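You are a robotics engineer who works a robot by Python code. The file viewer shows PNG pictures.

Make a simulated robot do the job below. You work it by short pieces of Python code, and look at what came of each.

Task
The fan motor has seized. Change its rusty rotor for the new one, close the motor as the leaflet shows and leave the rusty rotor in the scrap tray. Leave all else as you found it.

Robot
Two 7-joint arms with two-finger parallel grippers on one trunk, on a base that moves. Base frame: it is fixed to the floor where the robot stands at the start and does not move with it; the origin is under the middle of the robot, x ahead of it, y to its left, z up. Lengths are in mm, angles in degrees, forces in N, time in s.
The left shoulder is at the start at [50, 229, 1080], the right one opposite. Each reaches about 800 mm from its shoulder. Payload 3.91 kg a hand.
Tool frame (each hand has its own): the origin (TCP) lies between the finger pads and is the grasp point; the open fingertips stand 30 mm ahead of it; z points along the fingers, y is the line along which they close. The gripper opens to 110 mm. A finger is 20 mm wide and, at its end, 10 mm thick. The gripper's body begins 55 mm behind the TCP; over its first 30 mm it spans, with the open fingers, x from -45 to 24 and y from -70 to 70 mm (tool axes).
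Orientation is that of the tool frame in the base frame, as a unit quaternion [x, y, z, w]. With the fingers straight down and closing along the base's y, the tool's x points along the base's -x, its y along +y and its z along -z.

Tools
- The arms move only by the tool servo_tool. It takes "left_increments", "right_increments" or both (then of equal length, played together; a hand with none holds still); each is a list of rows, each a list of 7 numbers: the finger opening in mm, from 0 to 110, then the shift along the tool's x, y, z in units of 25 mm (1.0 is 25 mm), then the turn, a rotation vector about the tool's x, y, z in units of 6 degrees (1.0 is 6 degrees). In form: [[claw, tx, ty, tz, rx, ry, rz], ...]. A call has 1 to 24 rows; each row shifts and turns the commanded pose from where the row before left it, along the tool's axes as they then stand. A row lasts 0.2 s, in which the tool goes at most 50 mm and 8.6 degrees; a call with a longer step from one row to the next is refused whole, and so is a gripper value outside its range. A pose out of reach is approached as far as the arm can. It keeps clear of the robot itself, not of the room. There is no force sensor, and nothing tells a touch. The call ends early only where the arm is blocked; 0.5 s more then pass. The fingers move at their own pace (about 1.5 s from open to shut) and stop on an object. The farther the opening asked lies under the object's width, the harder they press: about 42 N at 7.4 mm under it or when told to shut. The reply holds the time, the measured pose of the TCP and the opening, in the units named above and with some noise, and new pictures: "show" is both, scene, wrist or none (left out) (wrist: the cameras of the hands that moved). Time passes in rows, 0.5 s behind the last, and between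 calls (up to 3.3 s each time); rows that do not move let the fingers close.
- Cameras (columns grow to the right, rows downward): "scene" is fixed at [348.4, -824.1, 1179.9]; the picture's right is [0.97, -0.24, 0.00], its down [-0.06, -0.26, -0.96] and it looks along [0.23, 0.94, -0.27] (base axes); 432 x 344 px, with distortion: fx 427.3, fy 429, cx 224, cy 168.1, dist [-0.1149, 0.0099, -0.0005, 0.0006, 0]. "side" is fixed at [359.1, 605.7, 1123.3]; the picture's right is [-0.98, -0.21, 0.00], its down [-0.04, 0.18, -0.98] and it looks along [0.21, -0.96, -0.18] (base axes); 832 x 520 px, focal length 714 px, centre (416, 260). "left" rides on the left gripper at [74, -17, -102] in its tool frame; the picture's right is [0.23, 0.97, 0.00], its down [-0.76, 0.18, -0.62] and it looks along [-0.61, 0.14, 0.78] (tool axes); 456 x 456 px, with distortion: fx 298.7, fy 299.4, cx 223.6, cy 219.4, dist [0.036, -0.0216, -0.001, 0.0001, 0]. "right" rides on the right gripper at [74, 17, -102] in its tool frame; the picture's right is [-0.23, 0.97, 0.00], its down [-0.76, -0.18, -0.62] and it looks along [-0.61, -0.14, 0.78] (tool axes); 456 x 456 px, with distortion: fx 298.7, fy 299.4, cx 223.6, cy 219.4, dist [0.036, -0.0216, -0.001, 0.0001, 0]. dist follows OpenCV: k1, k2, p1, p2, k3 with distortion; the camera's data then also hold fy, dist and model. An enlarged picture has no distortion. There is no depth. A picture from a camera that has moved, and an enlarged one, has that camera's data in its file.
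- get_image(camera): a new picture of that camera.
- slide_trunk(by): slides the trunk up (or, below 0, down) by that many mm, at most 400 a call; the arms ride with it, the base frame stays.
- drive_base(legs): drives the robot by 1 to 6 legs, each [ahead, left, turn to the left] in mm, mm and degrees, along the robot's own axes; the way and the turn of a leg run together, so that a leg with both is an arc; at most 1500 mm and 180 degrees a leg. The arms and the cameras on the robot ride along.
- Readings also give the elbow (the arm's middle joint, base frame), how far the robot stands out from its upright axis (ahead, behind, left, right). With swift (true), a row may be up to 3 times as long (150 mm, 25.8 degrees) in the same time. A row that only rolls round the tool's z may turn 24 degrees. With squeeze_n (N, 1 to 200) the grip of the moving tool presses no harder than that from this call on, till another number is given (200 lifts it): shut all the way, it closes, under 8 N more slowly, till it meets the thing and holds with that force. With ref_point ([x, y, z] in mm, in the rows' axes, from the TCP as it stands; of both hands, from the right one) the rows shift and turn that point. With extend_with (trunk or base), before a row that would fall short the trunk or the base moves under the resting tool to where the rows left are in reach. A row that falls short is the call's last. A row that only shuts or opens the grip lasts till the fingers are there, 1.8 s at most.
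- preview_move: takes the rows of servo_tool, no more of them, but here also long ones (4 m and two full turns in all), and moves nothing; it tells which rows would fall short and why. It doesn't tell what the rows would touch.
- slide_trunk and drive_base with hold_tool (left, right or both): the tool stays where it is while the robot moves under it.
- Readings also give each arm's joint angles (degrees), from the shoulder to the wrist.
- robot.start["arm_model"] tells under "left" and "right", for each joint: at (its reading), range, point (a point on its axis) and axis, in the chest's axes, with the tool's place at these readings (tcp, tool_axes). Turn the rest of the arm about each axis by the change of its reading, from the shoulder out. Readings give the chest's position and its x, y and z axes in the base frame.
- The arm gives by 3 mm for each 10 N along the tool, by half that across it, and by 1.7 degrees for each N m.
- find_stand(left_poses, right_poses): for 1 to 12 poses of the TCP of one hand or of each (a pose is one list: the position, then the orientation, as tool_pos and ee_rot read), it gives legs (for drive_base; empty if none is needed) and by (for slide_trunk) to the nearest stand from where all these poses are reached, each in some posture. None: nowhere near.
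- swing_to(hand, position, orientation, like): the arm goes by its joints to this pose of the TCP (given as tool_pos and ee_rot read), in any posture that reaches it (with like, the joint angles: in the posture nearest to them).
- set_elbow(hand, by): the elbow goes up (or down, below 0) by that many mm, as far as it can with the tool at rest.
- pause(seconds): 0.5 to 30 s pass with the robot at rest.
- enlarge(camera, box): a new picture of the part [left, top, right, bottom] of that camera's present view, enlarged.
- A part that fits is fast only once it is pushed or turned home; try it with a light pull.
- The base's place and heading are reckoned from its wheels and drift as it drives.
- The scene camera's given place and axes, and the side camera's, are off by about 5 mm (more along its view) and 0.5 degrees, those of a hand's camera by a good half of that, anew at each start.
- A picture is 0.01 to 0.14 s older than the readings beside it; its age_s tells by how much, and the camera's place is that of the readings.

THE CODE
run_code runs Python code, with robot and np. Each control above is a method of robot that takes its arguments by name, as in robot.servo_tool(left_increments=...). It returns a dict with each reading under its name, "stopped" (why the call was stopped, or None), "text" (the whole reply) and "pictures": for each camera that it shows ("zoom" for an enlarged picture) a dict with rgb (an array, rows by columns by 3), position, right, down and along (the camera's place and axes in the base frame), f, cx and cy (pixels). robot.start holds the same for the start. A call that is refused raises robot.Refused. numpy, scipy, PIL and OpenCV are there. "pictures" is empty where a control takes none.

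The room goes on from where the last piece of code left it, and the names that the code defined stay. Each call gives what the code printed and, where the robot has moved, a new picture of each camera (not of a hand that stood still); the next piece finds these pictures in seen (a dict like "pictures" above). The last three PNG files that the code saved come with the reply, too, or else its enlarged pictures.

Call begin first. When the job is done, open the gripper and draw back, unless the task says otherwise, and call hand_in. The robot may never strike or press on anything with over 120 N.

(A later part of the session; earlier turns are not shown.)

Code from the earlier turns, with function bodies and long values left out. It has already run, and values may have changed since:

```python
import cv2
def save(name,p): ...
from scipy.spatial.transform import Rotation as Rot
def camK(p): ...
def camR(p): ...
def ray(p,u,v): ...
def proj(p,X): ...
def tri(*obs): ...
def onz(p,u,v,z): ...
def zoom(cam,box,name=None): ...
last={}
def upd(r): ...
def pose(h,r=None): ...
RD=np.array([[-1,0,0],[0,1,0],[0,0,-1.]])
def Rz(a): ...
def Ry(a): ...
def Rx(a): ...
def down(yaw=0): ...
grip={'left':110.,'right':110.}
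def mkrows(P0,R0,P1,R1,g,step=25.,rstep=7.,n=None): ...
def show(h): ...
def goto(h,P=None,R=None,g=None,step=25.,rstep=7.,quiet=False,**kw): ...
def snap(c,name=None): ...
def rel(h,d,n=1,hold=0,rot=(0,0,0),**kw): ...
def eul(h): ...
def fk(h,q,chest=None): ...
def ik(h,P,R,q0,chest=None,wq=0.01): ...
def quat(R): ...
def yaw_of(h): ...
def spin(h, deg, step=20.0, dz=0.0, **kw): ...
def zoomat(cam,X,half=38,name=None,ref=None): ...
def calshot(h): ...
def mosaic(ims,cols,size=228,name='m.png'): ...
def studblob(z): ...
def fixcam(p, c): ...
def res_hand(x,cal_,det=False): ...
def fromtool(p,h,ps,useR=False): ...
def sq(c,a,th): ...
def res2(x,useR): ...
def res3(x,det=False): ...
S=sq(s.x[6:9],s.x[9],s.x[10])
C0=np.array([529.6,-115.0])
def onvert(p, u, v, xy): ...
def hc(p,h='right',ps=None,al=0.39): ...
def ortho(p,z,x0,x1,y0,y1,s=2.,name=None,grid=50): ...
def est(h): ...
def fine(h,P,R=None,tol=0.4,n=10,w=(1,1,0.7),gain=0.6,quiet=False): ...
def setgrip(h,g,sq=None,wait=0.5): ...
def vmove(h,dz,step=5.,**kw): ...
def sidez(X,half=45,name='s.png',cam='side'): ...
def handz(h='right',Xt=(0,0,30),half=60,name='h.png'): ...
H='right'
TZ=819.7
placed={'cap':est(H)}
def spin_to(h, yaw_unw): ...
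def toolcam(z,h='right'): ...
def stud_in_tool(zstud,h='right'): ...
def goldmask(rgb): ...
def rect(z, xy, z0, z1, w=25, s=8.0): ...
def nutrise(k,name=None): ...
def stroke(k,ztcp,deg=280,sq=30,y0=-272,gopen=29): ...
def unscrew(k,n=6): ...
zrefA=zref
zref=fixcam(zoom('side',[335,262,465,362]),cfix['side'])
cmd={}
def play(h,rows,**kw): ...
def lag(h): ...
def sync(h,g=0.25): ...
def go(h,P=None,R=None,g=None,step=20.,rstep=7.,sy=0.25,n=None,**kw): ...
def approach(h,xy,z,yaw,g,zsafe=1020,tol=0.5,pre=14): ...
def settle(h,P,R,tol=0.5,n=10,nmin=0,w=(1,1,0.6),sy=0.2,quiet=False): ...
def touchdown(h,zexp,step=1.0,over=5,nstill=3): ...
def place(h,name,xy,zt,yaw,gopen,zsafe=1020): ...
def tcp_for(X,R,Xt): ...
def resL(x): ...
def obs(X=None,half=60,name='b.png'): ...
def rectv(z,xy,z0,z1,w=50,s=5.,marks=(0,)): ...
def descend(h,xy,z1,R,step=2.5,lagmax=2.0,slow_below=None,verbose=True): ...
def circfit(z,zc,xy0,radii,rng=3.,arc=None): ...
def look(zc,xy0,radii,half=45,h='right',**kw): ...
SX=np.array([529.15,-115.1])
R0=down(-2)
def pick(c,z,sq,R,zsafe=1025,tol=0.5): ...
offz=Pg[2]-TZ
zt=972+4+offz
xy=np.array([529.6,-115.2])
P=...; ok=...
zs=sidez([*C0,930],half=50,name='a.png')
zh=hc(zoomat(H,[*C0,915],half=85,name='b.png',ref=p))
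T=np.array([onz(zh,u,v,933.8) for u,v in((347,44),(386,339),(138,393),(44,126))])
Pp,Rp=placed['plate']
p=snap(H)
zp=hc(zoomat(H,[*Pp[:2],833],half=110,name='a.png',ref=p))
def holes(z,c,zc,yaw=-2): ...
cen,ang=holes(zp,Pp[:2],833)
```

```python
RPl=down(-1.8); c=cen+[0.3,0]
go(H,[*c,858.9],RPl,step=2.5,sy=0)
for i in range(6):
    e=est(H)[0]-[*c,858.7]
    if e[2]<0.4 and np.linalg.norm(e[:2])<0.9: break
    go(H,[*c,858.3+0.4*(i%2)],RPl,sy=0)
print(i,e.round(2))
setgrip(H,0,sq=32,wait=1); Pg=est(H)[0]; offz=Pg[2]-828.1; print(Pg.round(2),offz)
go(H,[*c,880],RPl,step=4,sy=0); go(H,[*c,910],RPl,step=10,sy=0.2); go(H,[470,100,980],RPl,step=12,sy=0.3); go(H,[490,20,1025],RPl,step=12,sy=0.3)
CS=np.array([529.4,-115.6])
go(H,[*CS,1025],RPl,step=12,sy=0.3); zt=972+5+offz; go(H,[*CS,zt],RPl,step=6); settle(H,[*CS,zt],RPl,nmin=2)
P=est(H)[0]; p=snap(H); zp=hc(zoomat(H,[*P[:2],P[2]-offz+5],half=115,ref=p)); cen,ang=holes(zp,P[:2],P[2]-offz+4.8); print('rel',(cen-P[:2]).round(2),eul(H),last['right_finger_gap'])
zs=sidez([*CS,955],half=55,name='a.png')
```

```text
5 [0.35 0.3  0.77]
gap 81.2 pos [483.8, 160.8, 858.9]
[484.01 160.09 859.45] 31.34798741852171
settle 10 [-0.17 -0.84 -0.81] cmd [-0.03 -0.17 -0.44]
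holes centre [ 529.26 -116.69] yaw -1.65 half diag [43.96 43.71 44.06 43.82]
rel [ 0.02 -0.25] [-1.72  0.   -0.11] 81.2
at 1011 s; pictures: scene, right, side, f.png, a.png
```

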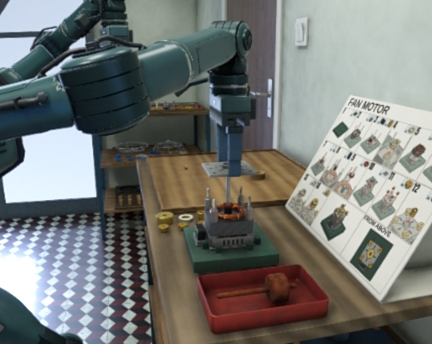

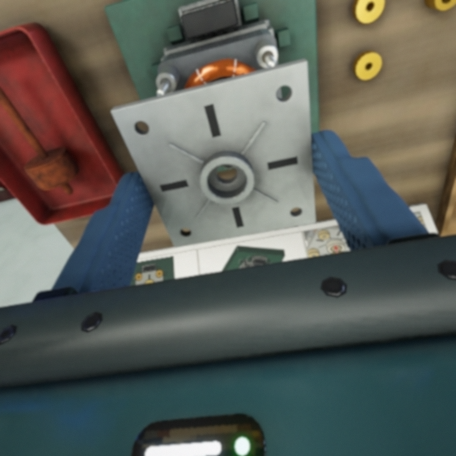

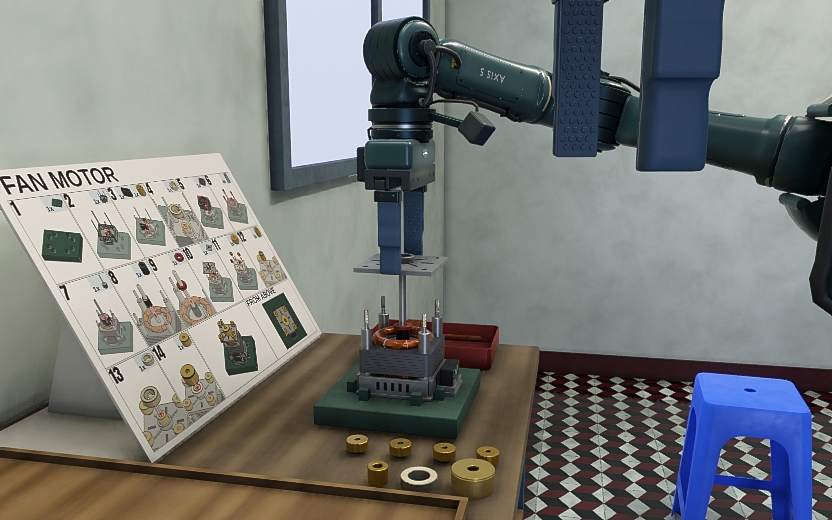

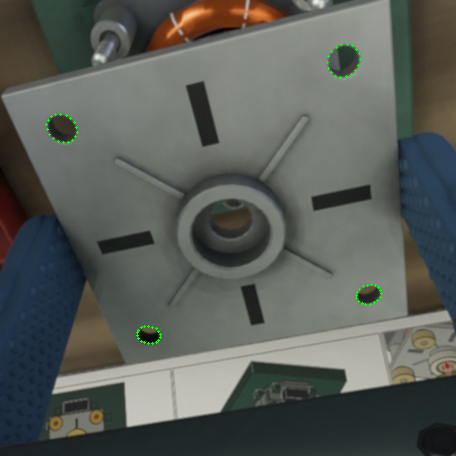

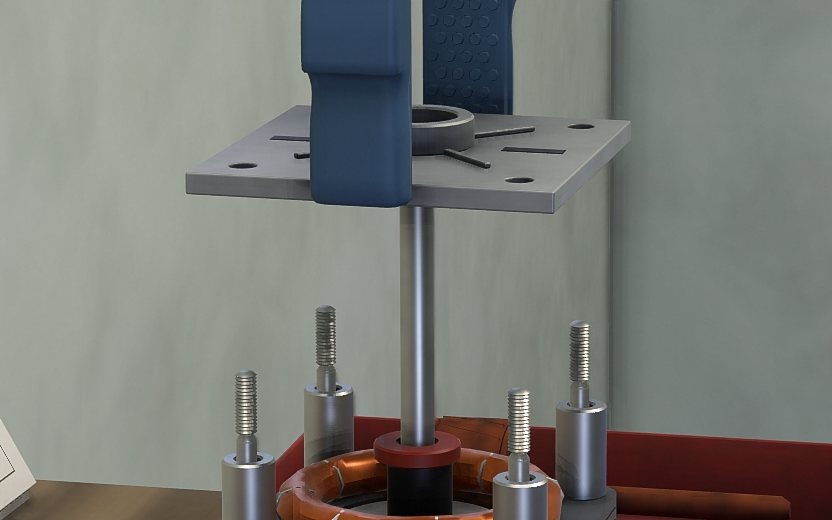

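```python
xy=np.array([529.5,-115.4])
ok,P=descend(H,xy,zt-14,RPl,step=2.5)
if ok:
    ok,P=descend(H,xy,935.3+3+offz,RPl,step=5)
settle(H,[*xy,935.3+2.5+offz],RPl,tol=0.5,sy=0.15)
P=est(H)[0]; p=snap(H); zp=hc(zoomat(H,[*P[:2],P[2]-offz+5],half=115,ref=p)); cen,ang=holes(zp,P[:2],P[2]-offz+4.8)
zs=sidez([*CS,935],half=44,name='a.png')
zA_=hc(zoomat(H,[*S['A'][:2],935],half=38,ref=p)); zD_=hc(zoomat(H,[*S['D'][:2],935],half=38,ref=p)); mosaic([zD_,zA_],2,456,'b.png')
```

```text
1005.4:(-0.6,0.0,1.3) 1002.9:(1.1,0.5,0.6) 1000.4:(0.6,1.0,1.0) 997.9:(0.4,0.7,0.7) 995.4:(0.3,0.9,0.6) 994.3:(0.3,1.0,1.6)
989.3:(1.4,0.5,1.0) 984.3:(0.2,1.0,0.6) 979.3:(0.2,0.1,0.6) 974.3:(-0.1,0.0,-0.0) 969.6:(0.2,0.4,-0.1)
settle 0 [0.17 0.41 0.38] cmd [0.  0.  0.5]
holes centre [ 529.75 -115.21] yaw -1.67 half diag [43.97 43.73 44.11 43.8 ]
at 1018 s; pictures: scene, right, side, f.png, a.png, b.png
```

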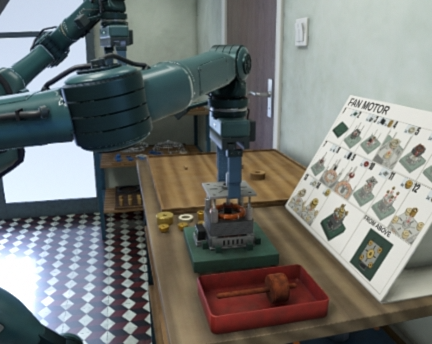

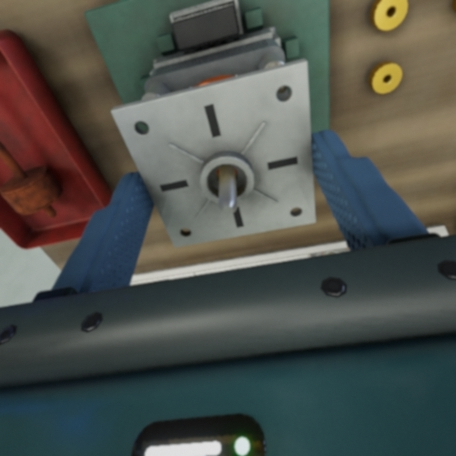

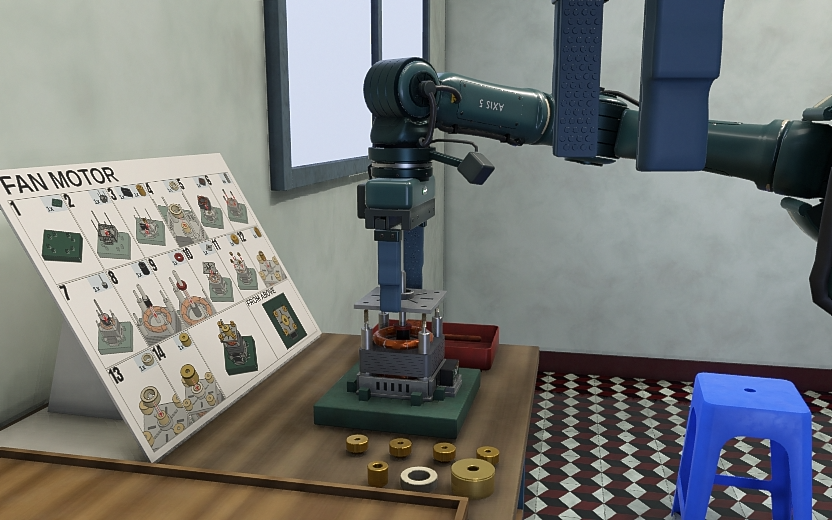

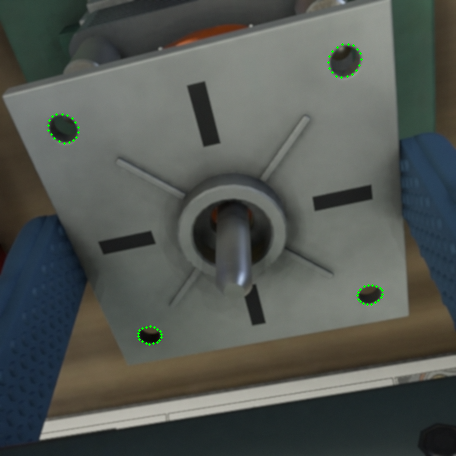

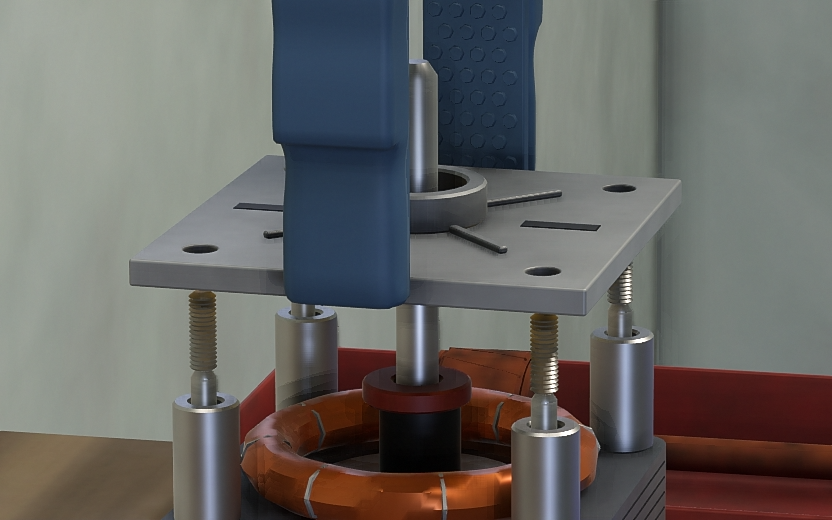

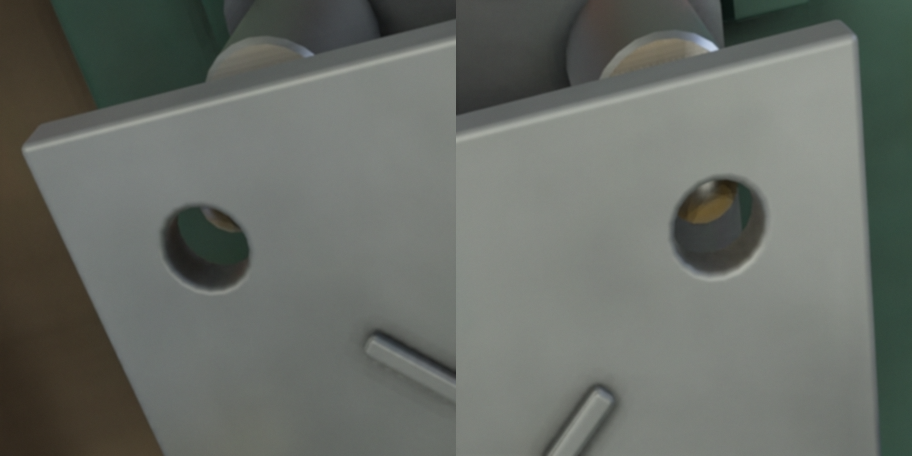

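```python
xy=np.array([529.3,-115.7])
ok,P=descend(H,xy,935.3-6+offz,RPl,step=1.5,lagmax=2.2)
if ok:
    ok,P=descend(H,xy,915.1+offz-3.5,RPl,step=2.5,slow_below=915.1+offz+3,lagmax=2.2)
print(ok,P.round(2),915.1+offz); sidez([*C0,925],half=50,name='a.png'); handz(half=110);
```

```text
968.1:(0.3,0.6,-0.2) 966.6:(-0.1,-0.2,0.2) 965.1:(1.5,0.4,0.5) 963.6:(-0.1,0.4,0.4) 962.1:(-0.2,0.4,1.7) 960.6:(0.8,0.8,1.8)
958.1:(0.7,0.5,0.4) 955.6:(0.9,0.2,0.8) 953.1:(0.6,-1.0,0.3) 950.6:(0.9,0.1,0.7) 948.1:(0.5,-0.2,1.3) 947.1:(-0.4,0.4,0.1) 946.1:(-0.5,0.2,1.1) 945.1:(-0.2,-0.1,1.9) 944.1:(-0.1,0.0,2.9)
False [ 529.16 -115.69  947.06] 946.4479874185217
at 1026 s; pictures: scene, right, side, a.png, h.png
```

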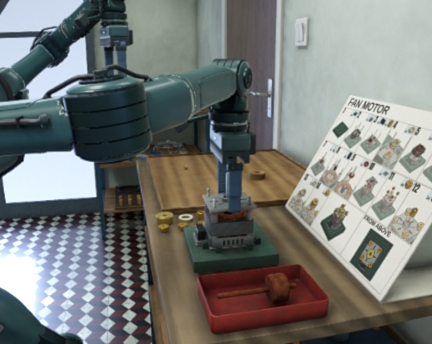

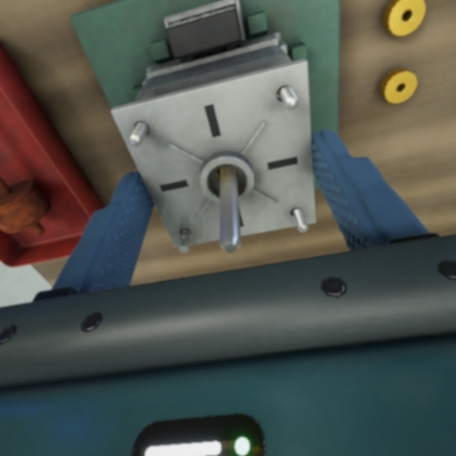

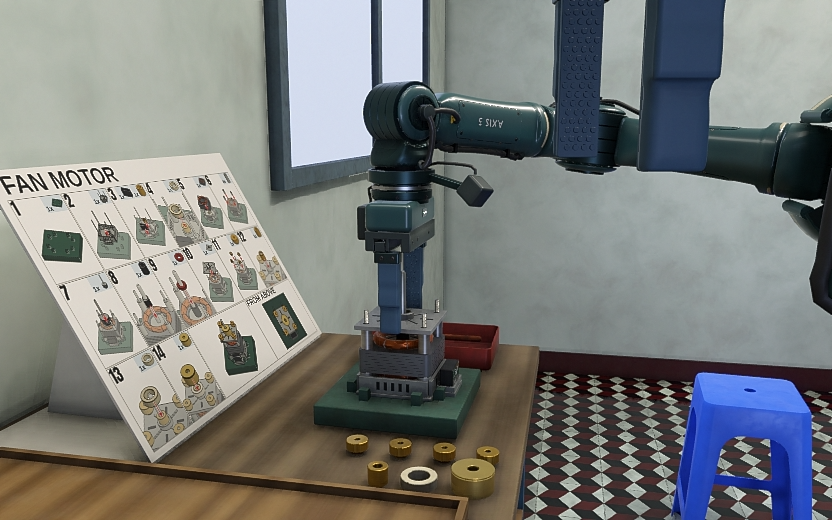

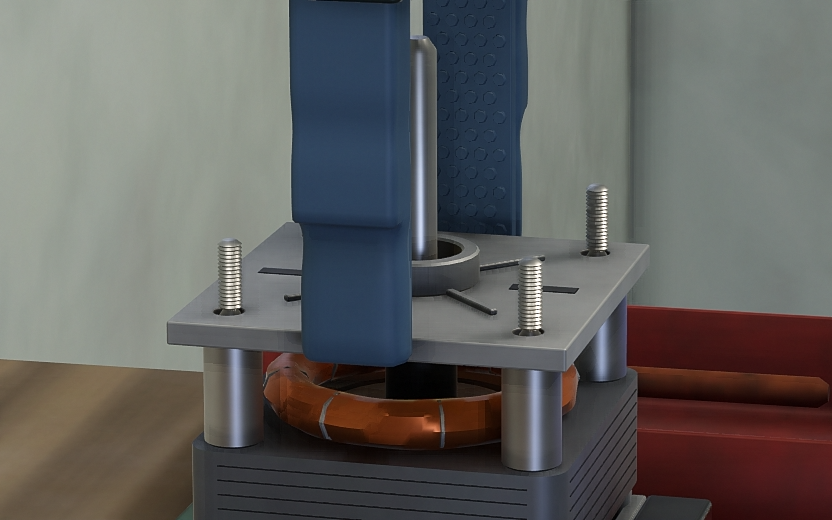

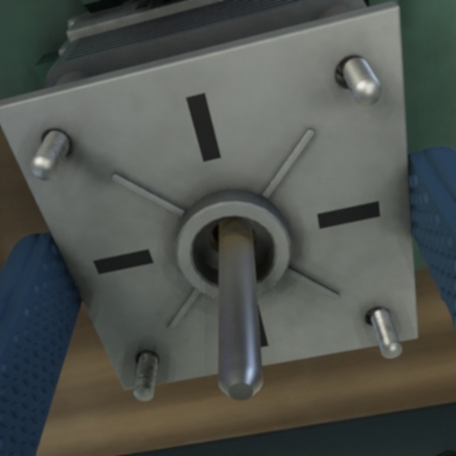

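```python
tg=np.array([528.9,-115.05])
for i in range(10):
    go(H,[*tg,947.3+0.3*(i%2)],RPl,sy=0); P=est(H)[0]; print(P.round(2),end=' ')
    if np.linalg.norm(P[:2]-tg)<0.3 and P[2]<947.7: break
setgrip(H,92); handz(half=110); zs=sidez([*C0,925],half=50,name='a.png')
```

```text
[ 529.13 -115.71  947.07] [ 529.03 -115.68  947.26] [ 530.46 -114.82  947.79] [ 530.47 -114.82  948.2 ] [ 530.36 -114.54  948.  ] [ 529.57 -115.76  947.6 ] [ 529.56 -115.76  947.53] [ 529.56 -115.8   947.53] [ 529.56 -115.8   947.59] [ 529.65 -114.81  948.53] gap 92.0 pos [529.9, -114.7, 948.8]
at 1031 s; pictures: scene, right, side, h.png, a.png
```

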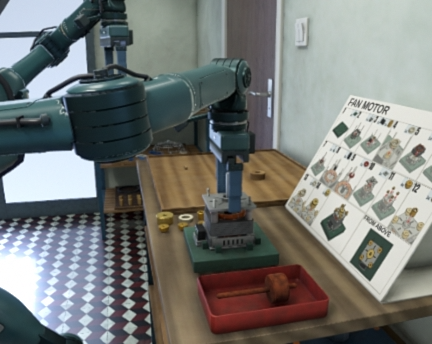

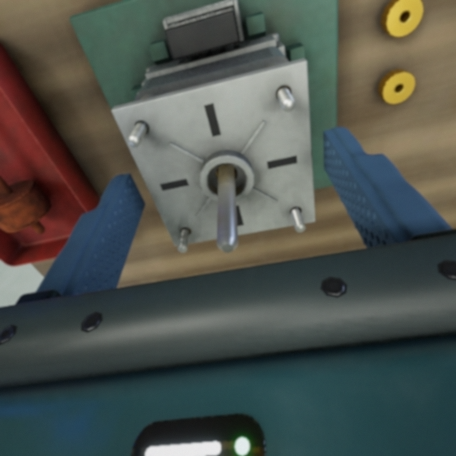

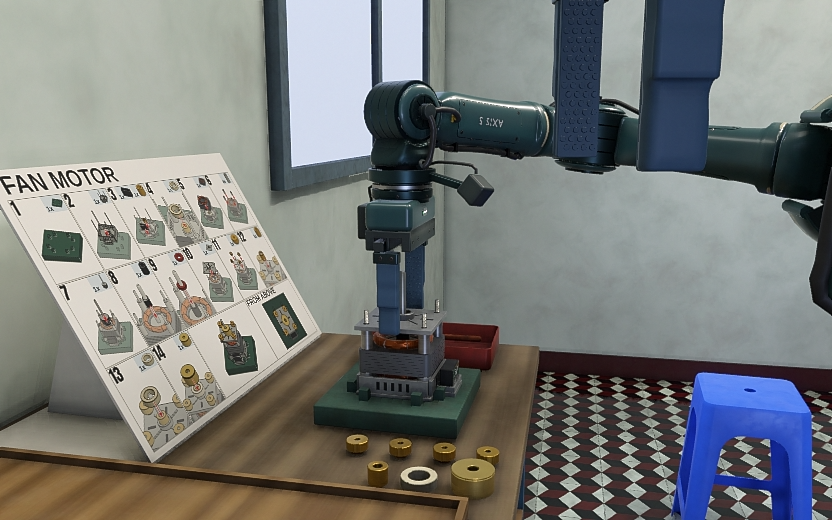

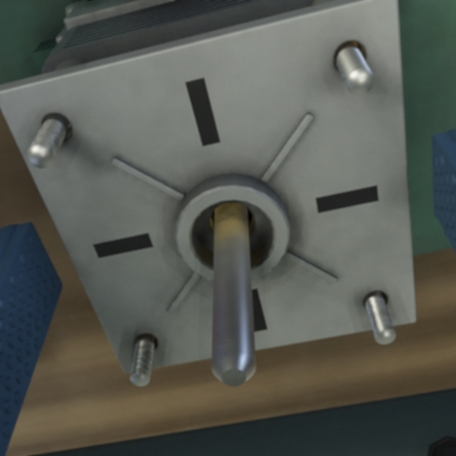

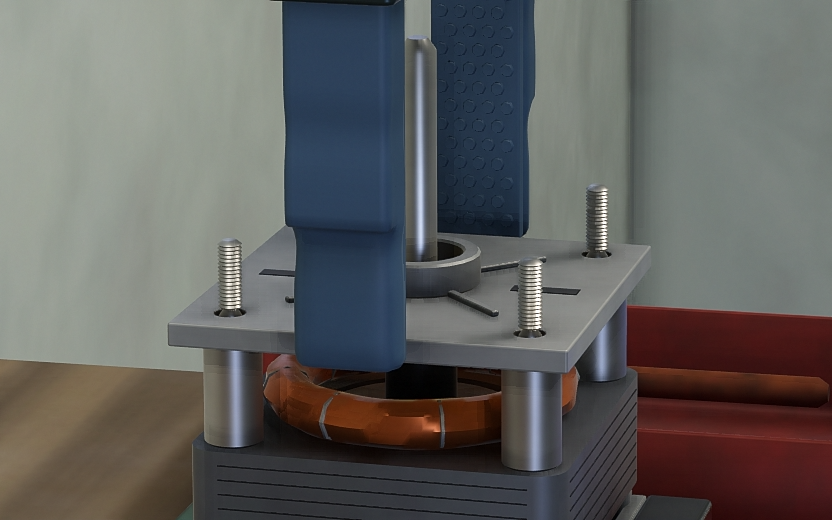

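```python
go(H,[*tg,975],RPl,step=6,sy=0.2); go(H,[*tg,1022],R0,step=15,sy=0.3,g=92)
def cyaw(h='right'):
    R=cmd[h][1]@RD.T; y=np.degrees(np.arctan2(R[1,0],R[0,0])); guess=-(last[h+'_joint angles'][6]+120); return y+360*round((guess-y)/360)
def turn_to(y,step=20): 
    d=y-cyaw()
    if abs(d)>0.05: spin(H,d,step=step)
S0=dict(S); S={k:S0[k]+[-0.35,-0.1,0] for k in S0}
def fetch_nut(k):
    xy=placed[k][0][:2]; R9=down(-92)
    go(H,[*cmd[H][0][:2],1022],g=29,sy=0.2); turn_to(-92)
    approach(H,xy,857,-92,29,tol=0.8); c=look(TZ+12.7,xy,[10.0,3.0])
    Pg=pick(c,854.5,20,R9,zsafe=1022,tol=0.6); return Pg[2]-TZ
def over_stud(k,offz,y0=-2):
    turn_to(y0); R=down(y0); xy=S[k][:2]
    go(H,[*xy,1022],R,sy=0.3); settle(H,[*xy,1020],R,tol=1,n=3,nmin=2,sy=0.3,quiet=True)
    zt=935.3+2.5+offz; go(H,[*xy,zt+12],R,step=12); go(H,[*xy,zt+4],R,step=5); go(H,[*xy,zt],R,step=4); settle(H,[*xy,zt],R,nmin=2)
    P=est(H)[0]; c=look(P[2]-offz+12.7,P[:2],[10.0,3.0]); 
    zs=sidez([*xy,938],half=44,name=None); save('a.png',rectv(zs,xy,915,960,w=25,s=10))
    return c-P[:2],zt
offz=fetch_nut('A'); inh,zt=over_stud('A',offz)
```

```text
settle 1 [ 0.32 -0.27  0.09] cmd [ 0.06 -0.05  0.3 ]
seen [421.95   2.09] rel to hand [-0.72  0.67]
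settle 10 [ 1.04  1.62 -1.14] cmd [ 0.21  0.32 -0.51]
gap 19.9 pos [423.8, 3.7, 853.8]
grasp [423.26   2.84 853.61] bottom below TCP 33.91
gap 19.9
settle 5 [-0.21 -0.02  0.4 ] cmd [-0.04 -0.    0.36]
seen [500.36 -83.12] rel to hand [1.2 0. ]
at 1063 s; pictures: scene, right, side, f.png, a.png
```

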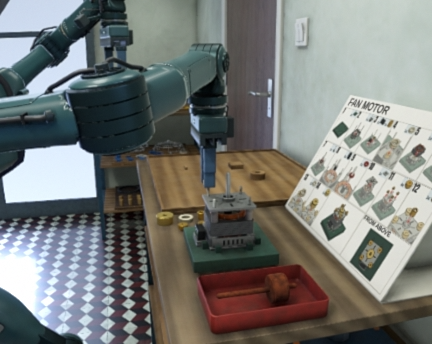

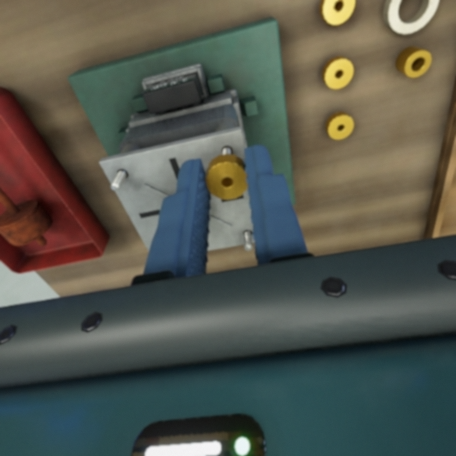

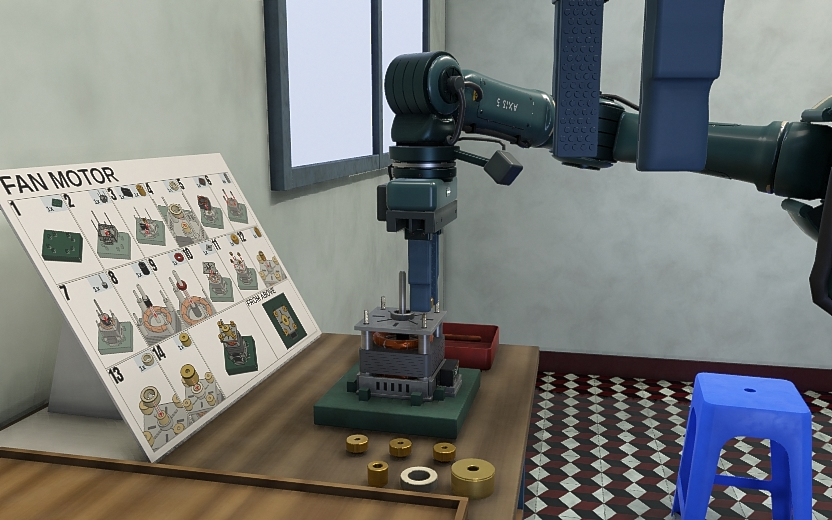

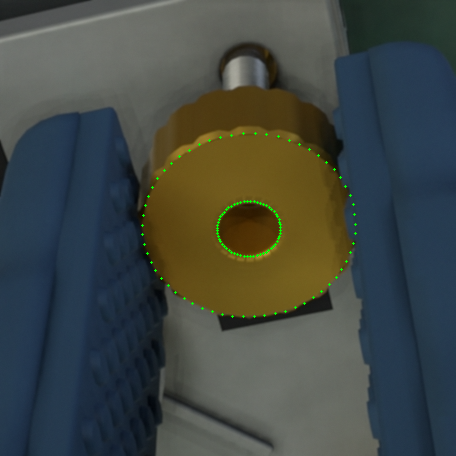

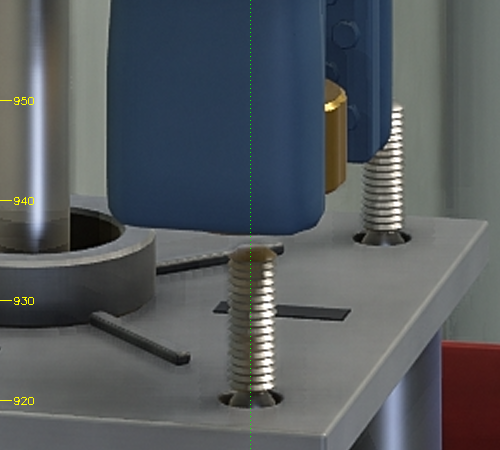

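```python
def put_on_stud(k,xy,offz,zt,y0=-2):
    R=down(y0); xy=np.array(xy,float)
    for attempt in range(3):
        go(H,[*xy,zt-1],R,sy=0); settle(H,[*xy,zt-1],R,tol=0.45,w=(1,1,0.2),sy=0.1,n=12)
        ok,P=descend(H,xy,935.3-4.5+offz,R,step=2,lagmax=2.2)
        if ok: break
    if not ok: return False
    ok,P=descend(H,xy,923.1+offz-3.5,R,step=2.5,slow_below=923.1+offz+2.5,lagmax=1.8)
    print('rest',P.round(2),'expected',round(923.1+offz,2)); return P
P=put_on_stud('A',[498.25,-83.1],offz,zt)
handz(); sidez([*S['A'][:2],930],name='a.png');
```

```text
settle 3 [-0.03 -0.01  1.04] cmd [-0.   -0.    0.42]
969.1:(-0.6,0.6,0.2) 967.1:(0.3,0.2,1.5) 965.1:(-0.1,0.3,0.9) 964.7:(-0.1,0.5,-0.1)
962.2:(-0.4,0.7,1.2) 959.7:(1.4,0.3,0.4) 957.2:(0.2,-0.4,1.2) 956.2:(0.2,-0.4,2.2)
rest [498.46 -83.5  958.37] expected 957.01
at 1069 s; pictures: scene, right, side, h.png, a.png
```

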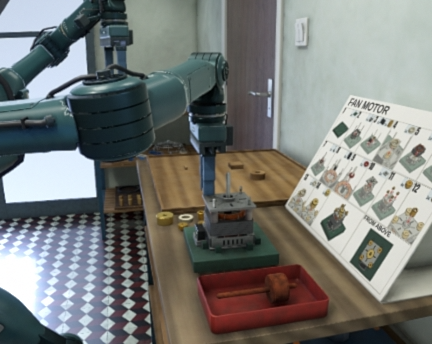

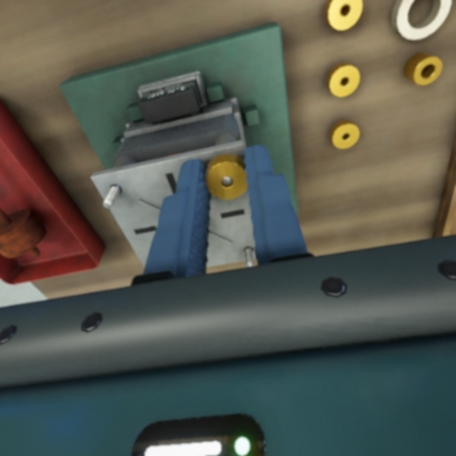

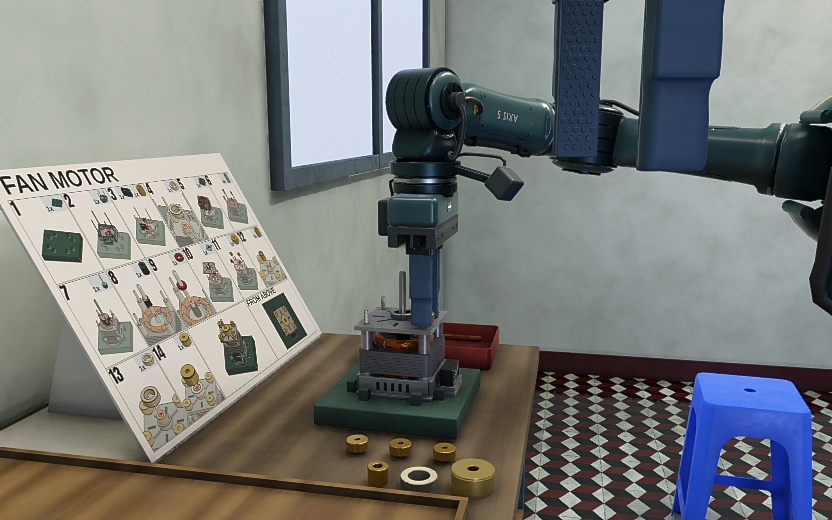

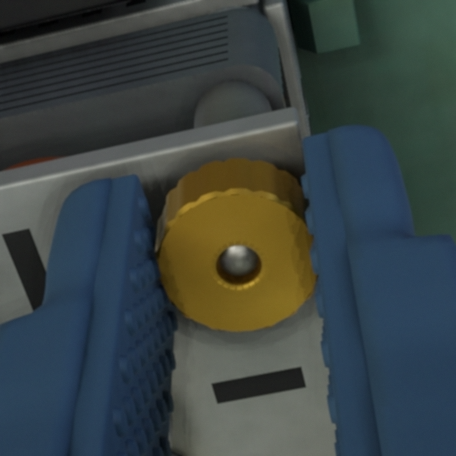

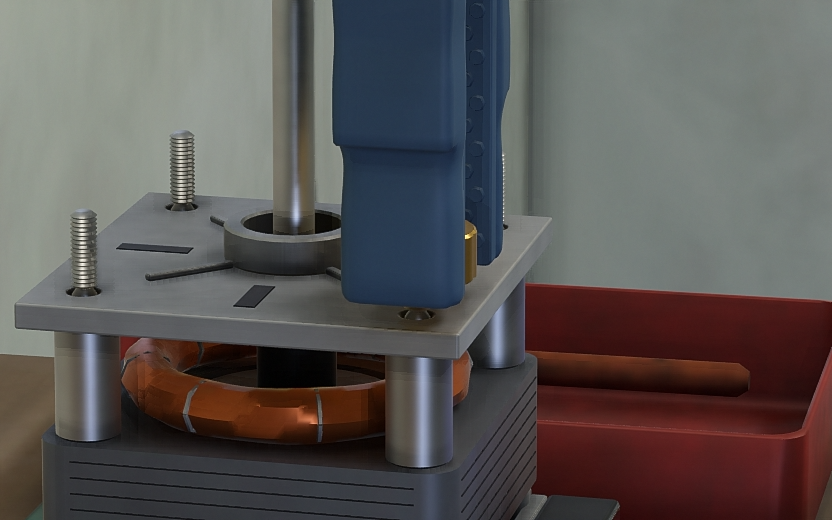

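```python
zrefC=zref
def rise(k,name='c.png'):
    global zref
    zref=zrefA if k in'AB' else zrefC
    return nutrise(k,name)
def gr(g,sq=None,wait=0.5):
    grip[H]=float(g); play(H,[[grip[H],0,0,0,0,0,0]],**({} if sq is None else {'squeeze_n':sq})); upd(robot.pause(seconds=wait))
def tstroke(k,ztcp,deg=280,sq=20,press=1.2):
    xy=S[k][:2]; turn_to(8); sync(H,0.25); R=down(8)
    go(H,[*xy,ztcp],R); settle(H,[*xy,ztcp],R,tol=0.6,n=6,w=(1,1,0.3),quiet=True)
    gr(0,sq); Pa=est(H)[0]
    go(H,[*xy,Pa[2]-press],R,sy=0)
    spin(H,-deg,step=14); Pb=est(H)[0]; ly=lag(H)[1][2]; g=last['right_finger_gap']
    gr(29); Pc=est(H)[0]; o=np.r_[xy,ztcp]
    print((Pa-o).round(1),(Pb-o).round(1),(Pc-o).round(1),'yaw lag',round(ly,2),round(lag(H)[1][2],2),g,'rise',rise(k))
go(H,[498.3,-83.2,958],sy=0); gr(29)
tstroke('A',958); tstroke('A',957.5)
```

```text
[-1.4  0.1  0.6] [ 0.2 -0.8  0.2] [-1.  -0.3  1.1] yaw lag -0.69 -0.08 20.0 rise (np.float64(2.38), 0.76)
[-0.5  0.1  0.6] [-0.2  0.6  0.7] [-0.2  0.6  0.7] yaw lag -0.22 -0.22 20.2 rise (np.float64(1.75), 0.82)
at 1092 s; pictures: scene, right, side, c.png
```

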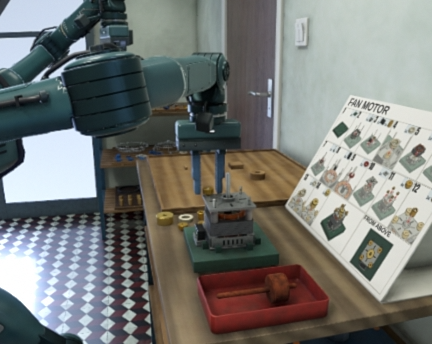

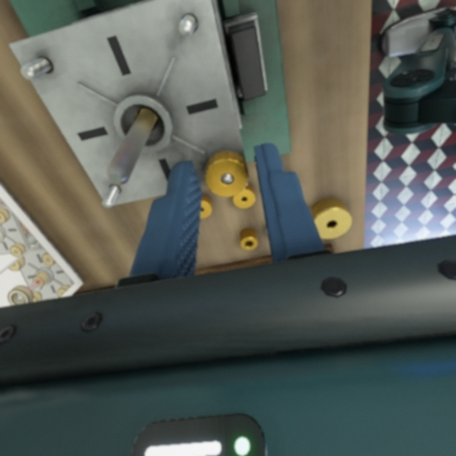

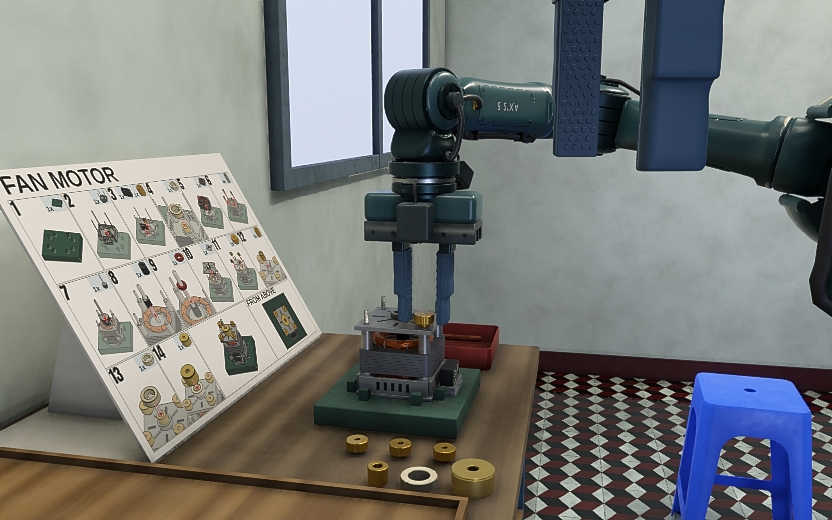

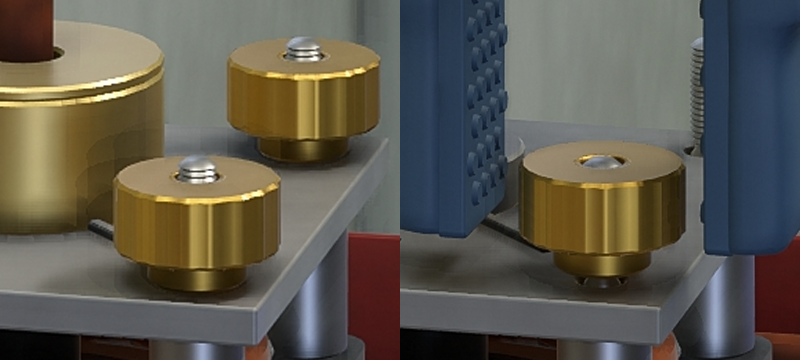

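```python
tstroke('A',956.8); tstroke('A',956.2)
def motor_ref(): return zoom('side',[305,352,495,445])['rgb'].astype(np.float32)
def motor_shift(ref):
    im=motor_ref(); out=[]
    for (r0,r1,c0,c1) in((60,200,220,560),(200,420,20,160),(250,430,560,760)):
        m=cv2.matchTemplate(im[max(r0-15,0):r1+15,max(c0-15,0):c1+15],ref[r0:r1,c0:c1],cv2.TM_SQDIFF); i=np.unravel_index(m.argmin(),m.shape); out.append((int(i[1]-15),int(i[0]-15)))
    return out
def final(k,sq=20,step=20,nmax=14,ztcp=955.5,lagstop=0.6):
    xy=S[k][:2]; turn_to(8); sync(H,0.25); R=down(8)
    go(H,[*xy,ztcp],R); settle(H,[*xy,ztcp],R,tol=0.6,n=6,w=(1,1,0.3),quiet=True)
    ref=motor_ref(); gr(0,sq); l0=lag(H)[1][2]; ims=[]; hit=0
    for i in range(nmax):
        spin(H,-step,step=7); upd(robot.pause(seconds=0.5)); ly=lag(H)[1][2]; ms=motor_shift(ref); print(-(i+1)*step,round(ly,2),last['right_finger_gap'],est(H)[0].round(1),ms)
        ims.append(handz(Xt=(0,0,22),half=38,name=None))
        hit=hit+1 if ly>lagstop else 0
        if hit>=1 or max(abs(a) for m in ms[1:] for a in m)>2: break
    mosaic(ims[-8:],4,300,'b.png')
final('A')
```

```text
[-0.5  0.  -0.2] [ 1.   0.4 -0.8] [ 1.   0.5 -0.8] yaw lag -0.12 -0.15 19.7 rise (np.float64(1.12), 0.8)
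[-0.2  0.   1.5] [-0.6 -1.1  1.1] [-0.5 -0.9  1.2] yaw lag -0.35 -0.3 20.0 rise (np.float64(0.5), 0.78)
-20 -0.08 19.9 [499.9 -82.9 955.8] [(0, 0), (0, 0), (0, 0)]
-40 -0.1 19.9 [500.  -83.1 956.5] [(0, 0), (0, 0), (0, 0)]
-60 -0.09 19.9 [499.8 -83.4 956.1] [(0, 0), (0, 0), (0, 0)]
-80 -0.25 19.9 [499.2 -82.8 955.6] [(0, 0), (0, 0), (0, 0)]
-100 -0.04 19.9 [499.2 -83.1 955.5] [(0, 0), (0, 0), (0, 0)]
-120 -0.14 19.9 [499.4 -82.9 955.4] [(0, 0), (0, 0), (0, 0)]
-140 -0.11 19.9 [499.8 -83.1 955.1] [(0, 0), (0, 0), (0, 0)]
-160 -0.09 19.9 [499.5 -83.2 955.6] [(0, 0), (0, 0), (0, 0)]
-180 -0.31 19.9 [498.8 -83.2 954.8] [(0, 0), (0, 0), (0, 0)]
-200 -0.13 19.9 [499.3 -82.8 955.1] [(0, 0), (0, 0), (0, 0)]
-220 -0.44 19.9 [498.9 -82.8 955.1] [(0, 0), (0, 0), (0, 0)]
-240 -0.43 19.9 [498.9 -82.8 955.5] [(0, 0), (0, 0), (0, 0)]
-260 -0.21 19.9 [498.9 -83.  955.4] [(0, 0), (0, 0), (0, 0)]
-280 -0.33 19.9 [498.8 -83.  955.6] [(0, 0), (0, 0), (0, 0)]
at 1140 s; pictures: scene, right, side, c.png, b.png
```

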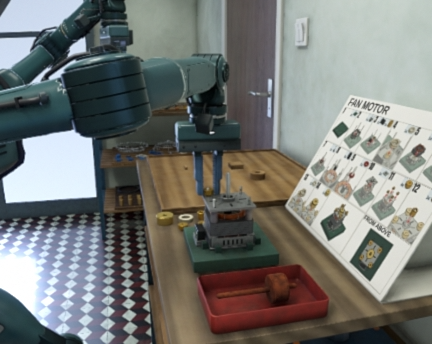

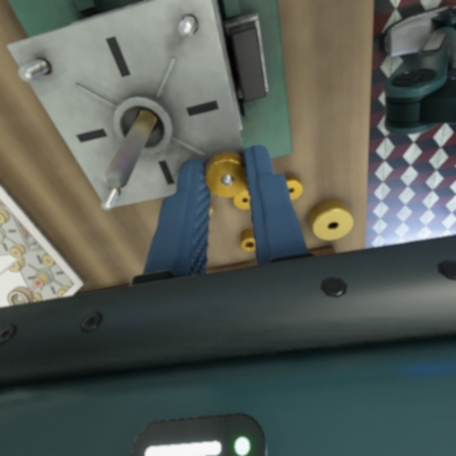

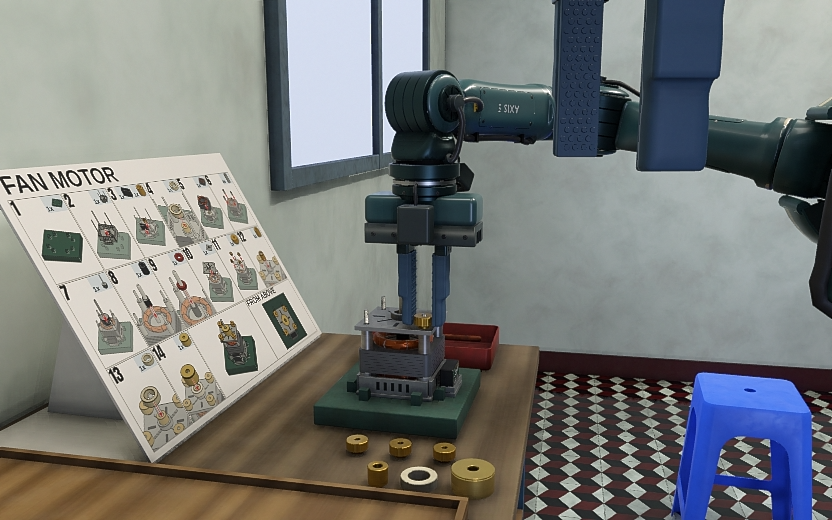

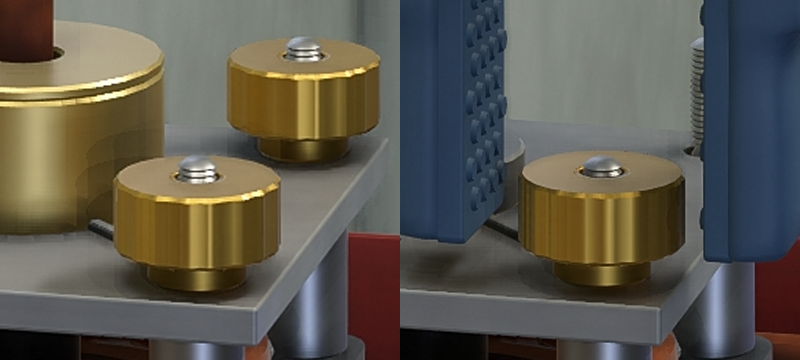

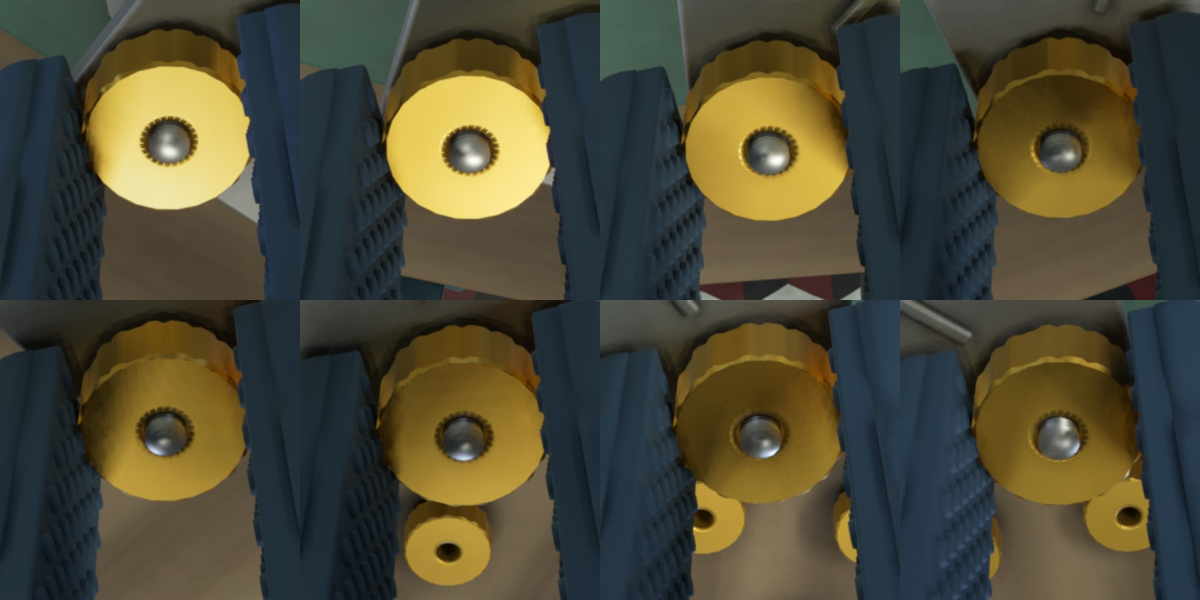

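```python
gr(29); print(rise('A'))
final('A',step=8,nmax=14,lagstop=0.5)
```

```text
(np.float64(-0.12), 0.74)
-8 -0.12 19.8 [499.3 -82.9 954.7] [(0, 0), (0, 0), (0, 0)]
-16 0.19 19.8 [498.9 -83.2 954.6] [(0, 0), (0, 0), (0, 0)]
-24 -0.09 19.7 [498.7 -83.2 954.6] [(0, 0), (0, 0), (0, 0)]
-32 0.0 19.7 [499.1 -82.6 954.6] [(0, 0), (0, 0), (0, 0)]
-40 -0.12 19.7 [499.1 -83.  955. ] [(0, 0), (0, 0), (0, 0)]
-48 -0.03 19.7 [499.3 -83.  954.9] [(0, 0), (0, 0), (0, 0)]
-56 0.0 19.7 [499.2 -82.9 955.1] [(0, 0), (0, 0), (0, 0)]
-64 0.03 19.7 [499.  -83.4 954.9] [(0, 0), (0, 0), (0, 0)]
-72 -0.21 19.7 [499.4 -82.7 954.9] [(0, 0), (0, 0), (0, 0)]
-80 0.12 19.7 [500.  -82.7 955.2] [(0, 0), (0, 0), (0, 0)]
-88 0.05 19.7 [499.8 -83.2 955. ] [(0, 0), (0, 0), (0, 0)]
-96 0.07 19.8 [500.2 -82.8 955.2] [(0, 0), (0, 0), (0, 0)]
-104 -0.2 19.8 [499.9 -82.5 955.1] [(0, 0), (0, 0), (0, 0)]
-112 0.11 19.8 [500.3 -83.3 954.7] [(0, 0), (0, 0), (0, 0)]
at 1164 s; pictures: scene, right, side, c.png, b.png
```

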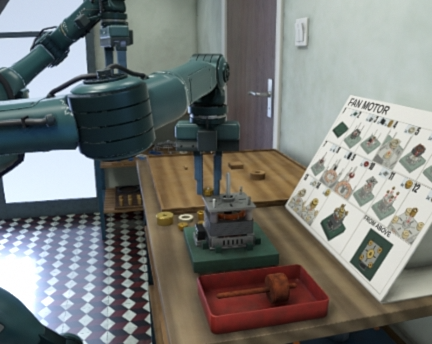

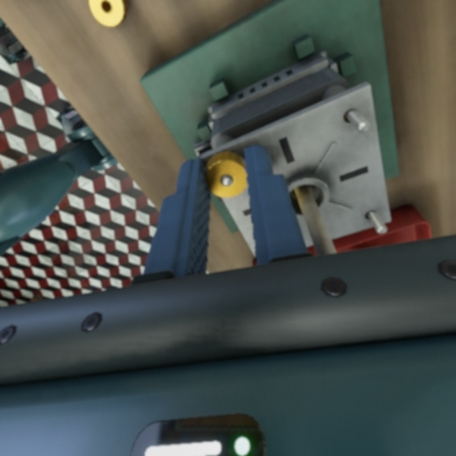

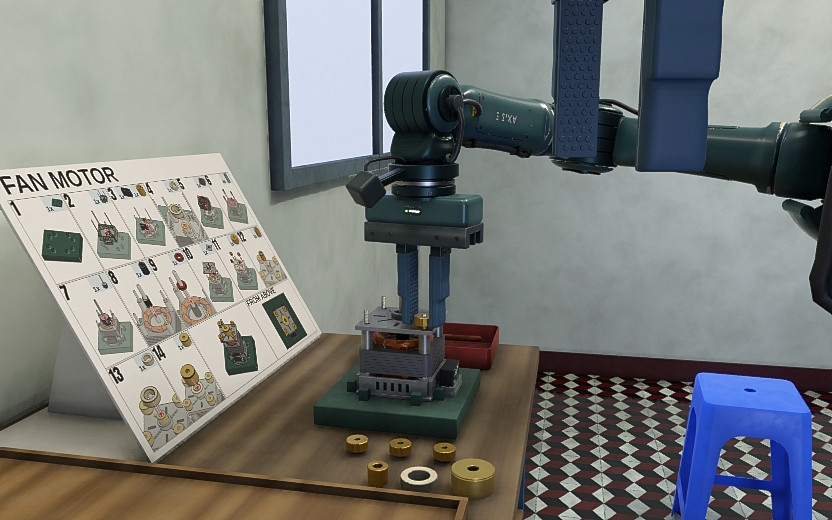

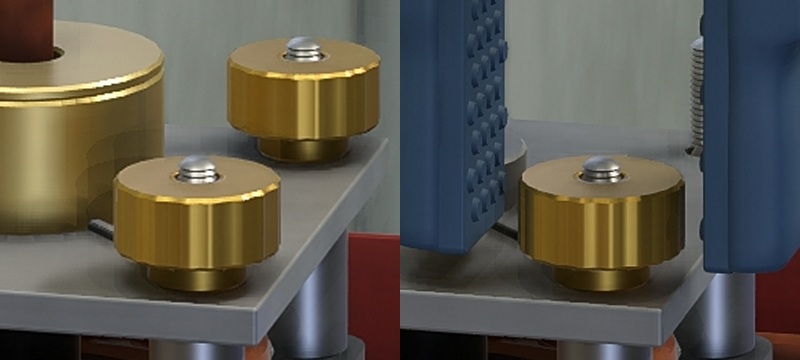

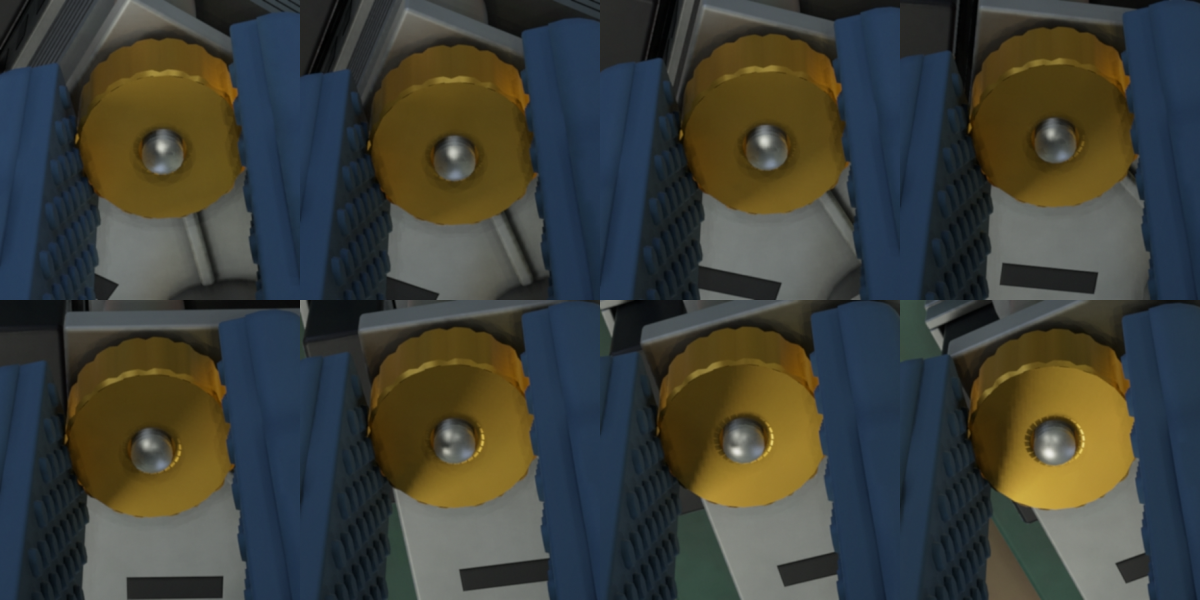

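```python
def unwrap(z,ztop=932.6):
    P,R=est(H); b=studblob(z)
    o,w=ray(z,b[0],b[1]); c=(o+w*(934.3-o[2])/w[2])[:2]
    a0=np.arctan2(R[1,0],R[0,0])
    th=a0+np.radians(np.arange(-60,60,0.25)); zz=np.arange(ztop+1.5,ztop-10.5,-0.15); Z,T_=np.meshgrid(zz,th,indexing='ij')
    X=np.stack([c[0]+10.4*np.cos(T_),c[1]+10.4*np.sin(T_),Z],-1); uv=proj(z,X.reshape(-1,3)).reshape(Z.shape+(2,)).astype(np.float32)
    return cv2.remap(z['rgb'],uv[...,0],uv[...,1],cv2.INTER_CUBIC)
ref=motor_ref(); st=[]
for i in range(12):
    if i: spin(H,-6,step=6); upd(robot.pause(seconds=0.5))
    z=handz(Xt=(0,0,22),half=38,name=None); u=unwrap(z); st.append(u)
    print(round(cyaw()),round(lag(H)[1][2],2),last['right_finger_gap'],motor_shift(ref))
save('a.png',np.vstack([np.clip(s*(140/s.mean()*0.6),0,255).astype(np.uint8) for s in st]))
```

```text
-104 0.11 19.8 [(0, 0), (0, 0), (0, 0)]
-110 -0.1 19.8 [(0, 0), (0, 0), (0, 0)]
-116 0.05 19.8 [(0, 0), (0, 0), (0, 0)]
-122 0.06 19.8 [(0, 0), (0, 0), (0, 0)]
-128 -0.2 19.8 [(0, 0), (0, 0), (0, 0)]
-134 -0.14 19.8 [(0, 0), (0, 0), (0, 0)]
-140 -0.1 19.8 [(0, 0), (0, 0), (0, 0)]
-146 -0.08 19.8 [(0, 0), (0, 0), (0, 0)]
-152 0.22 20.2 [(0, 0), (0, 0), (0, 0)]
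-158 -0.1 20.0 [(0, 0), (0, 0), (0, 0)]
-164 0.0 19.6 [(0, 0), (0, 0), (0, 0)]
-170 0.33 19.5 [(0, 0), (0, 0), (0, 0)]
at 1175 s; pictures: scene, right, side, a.png
```

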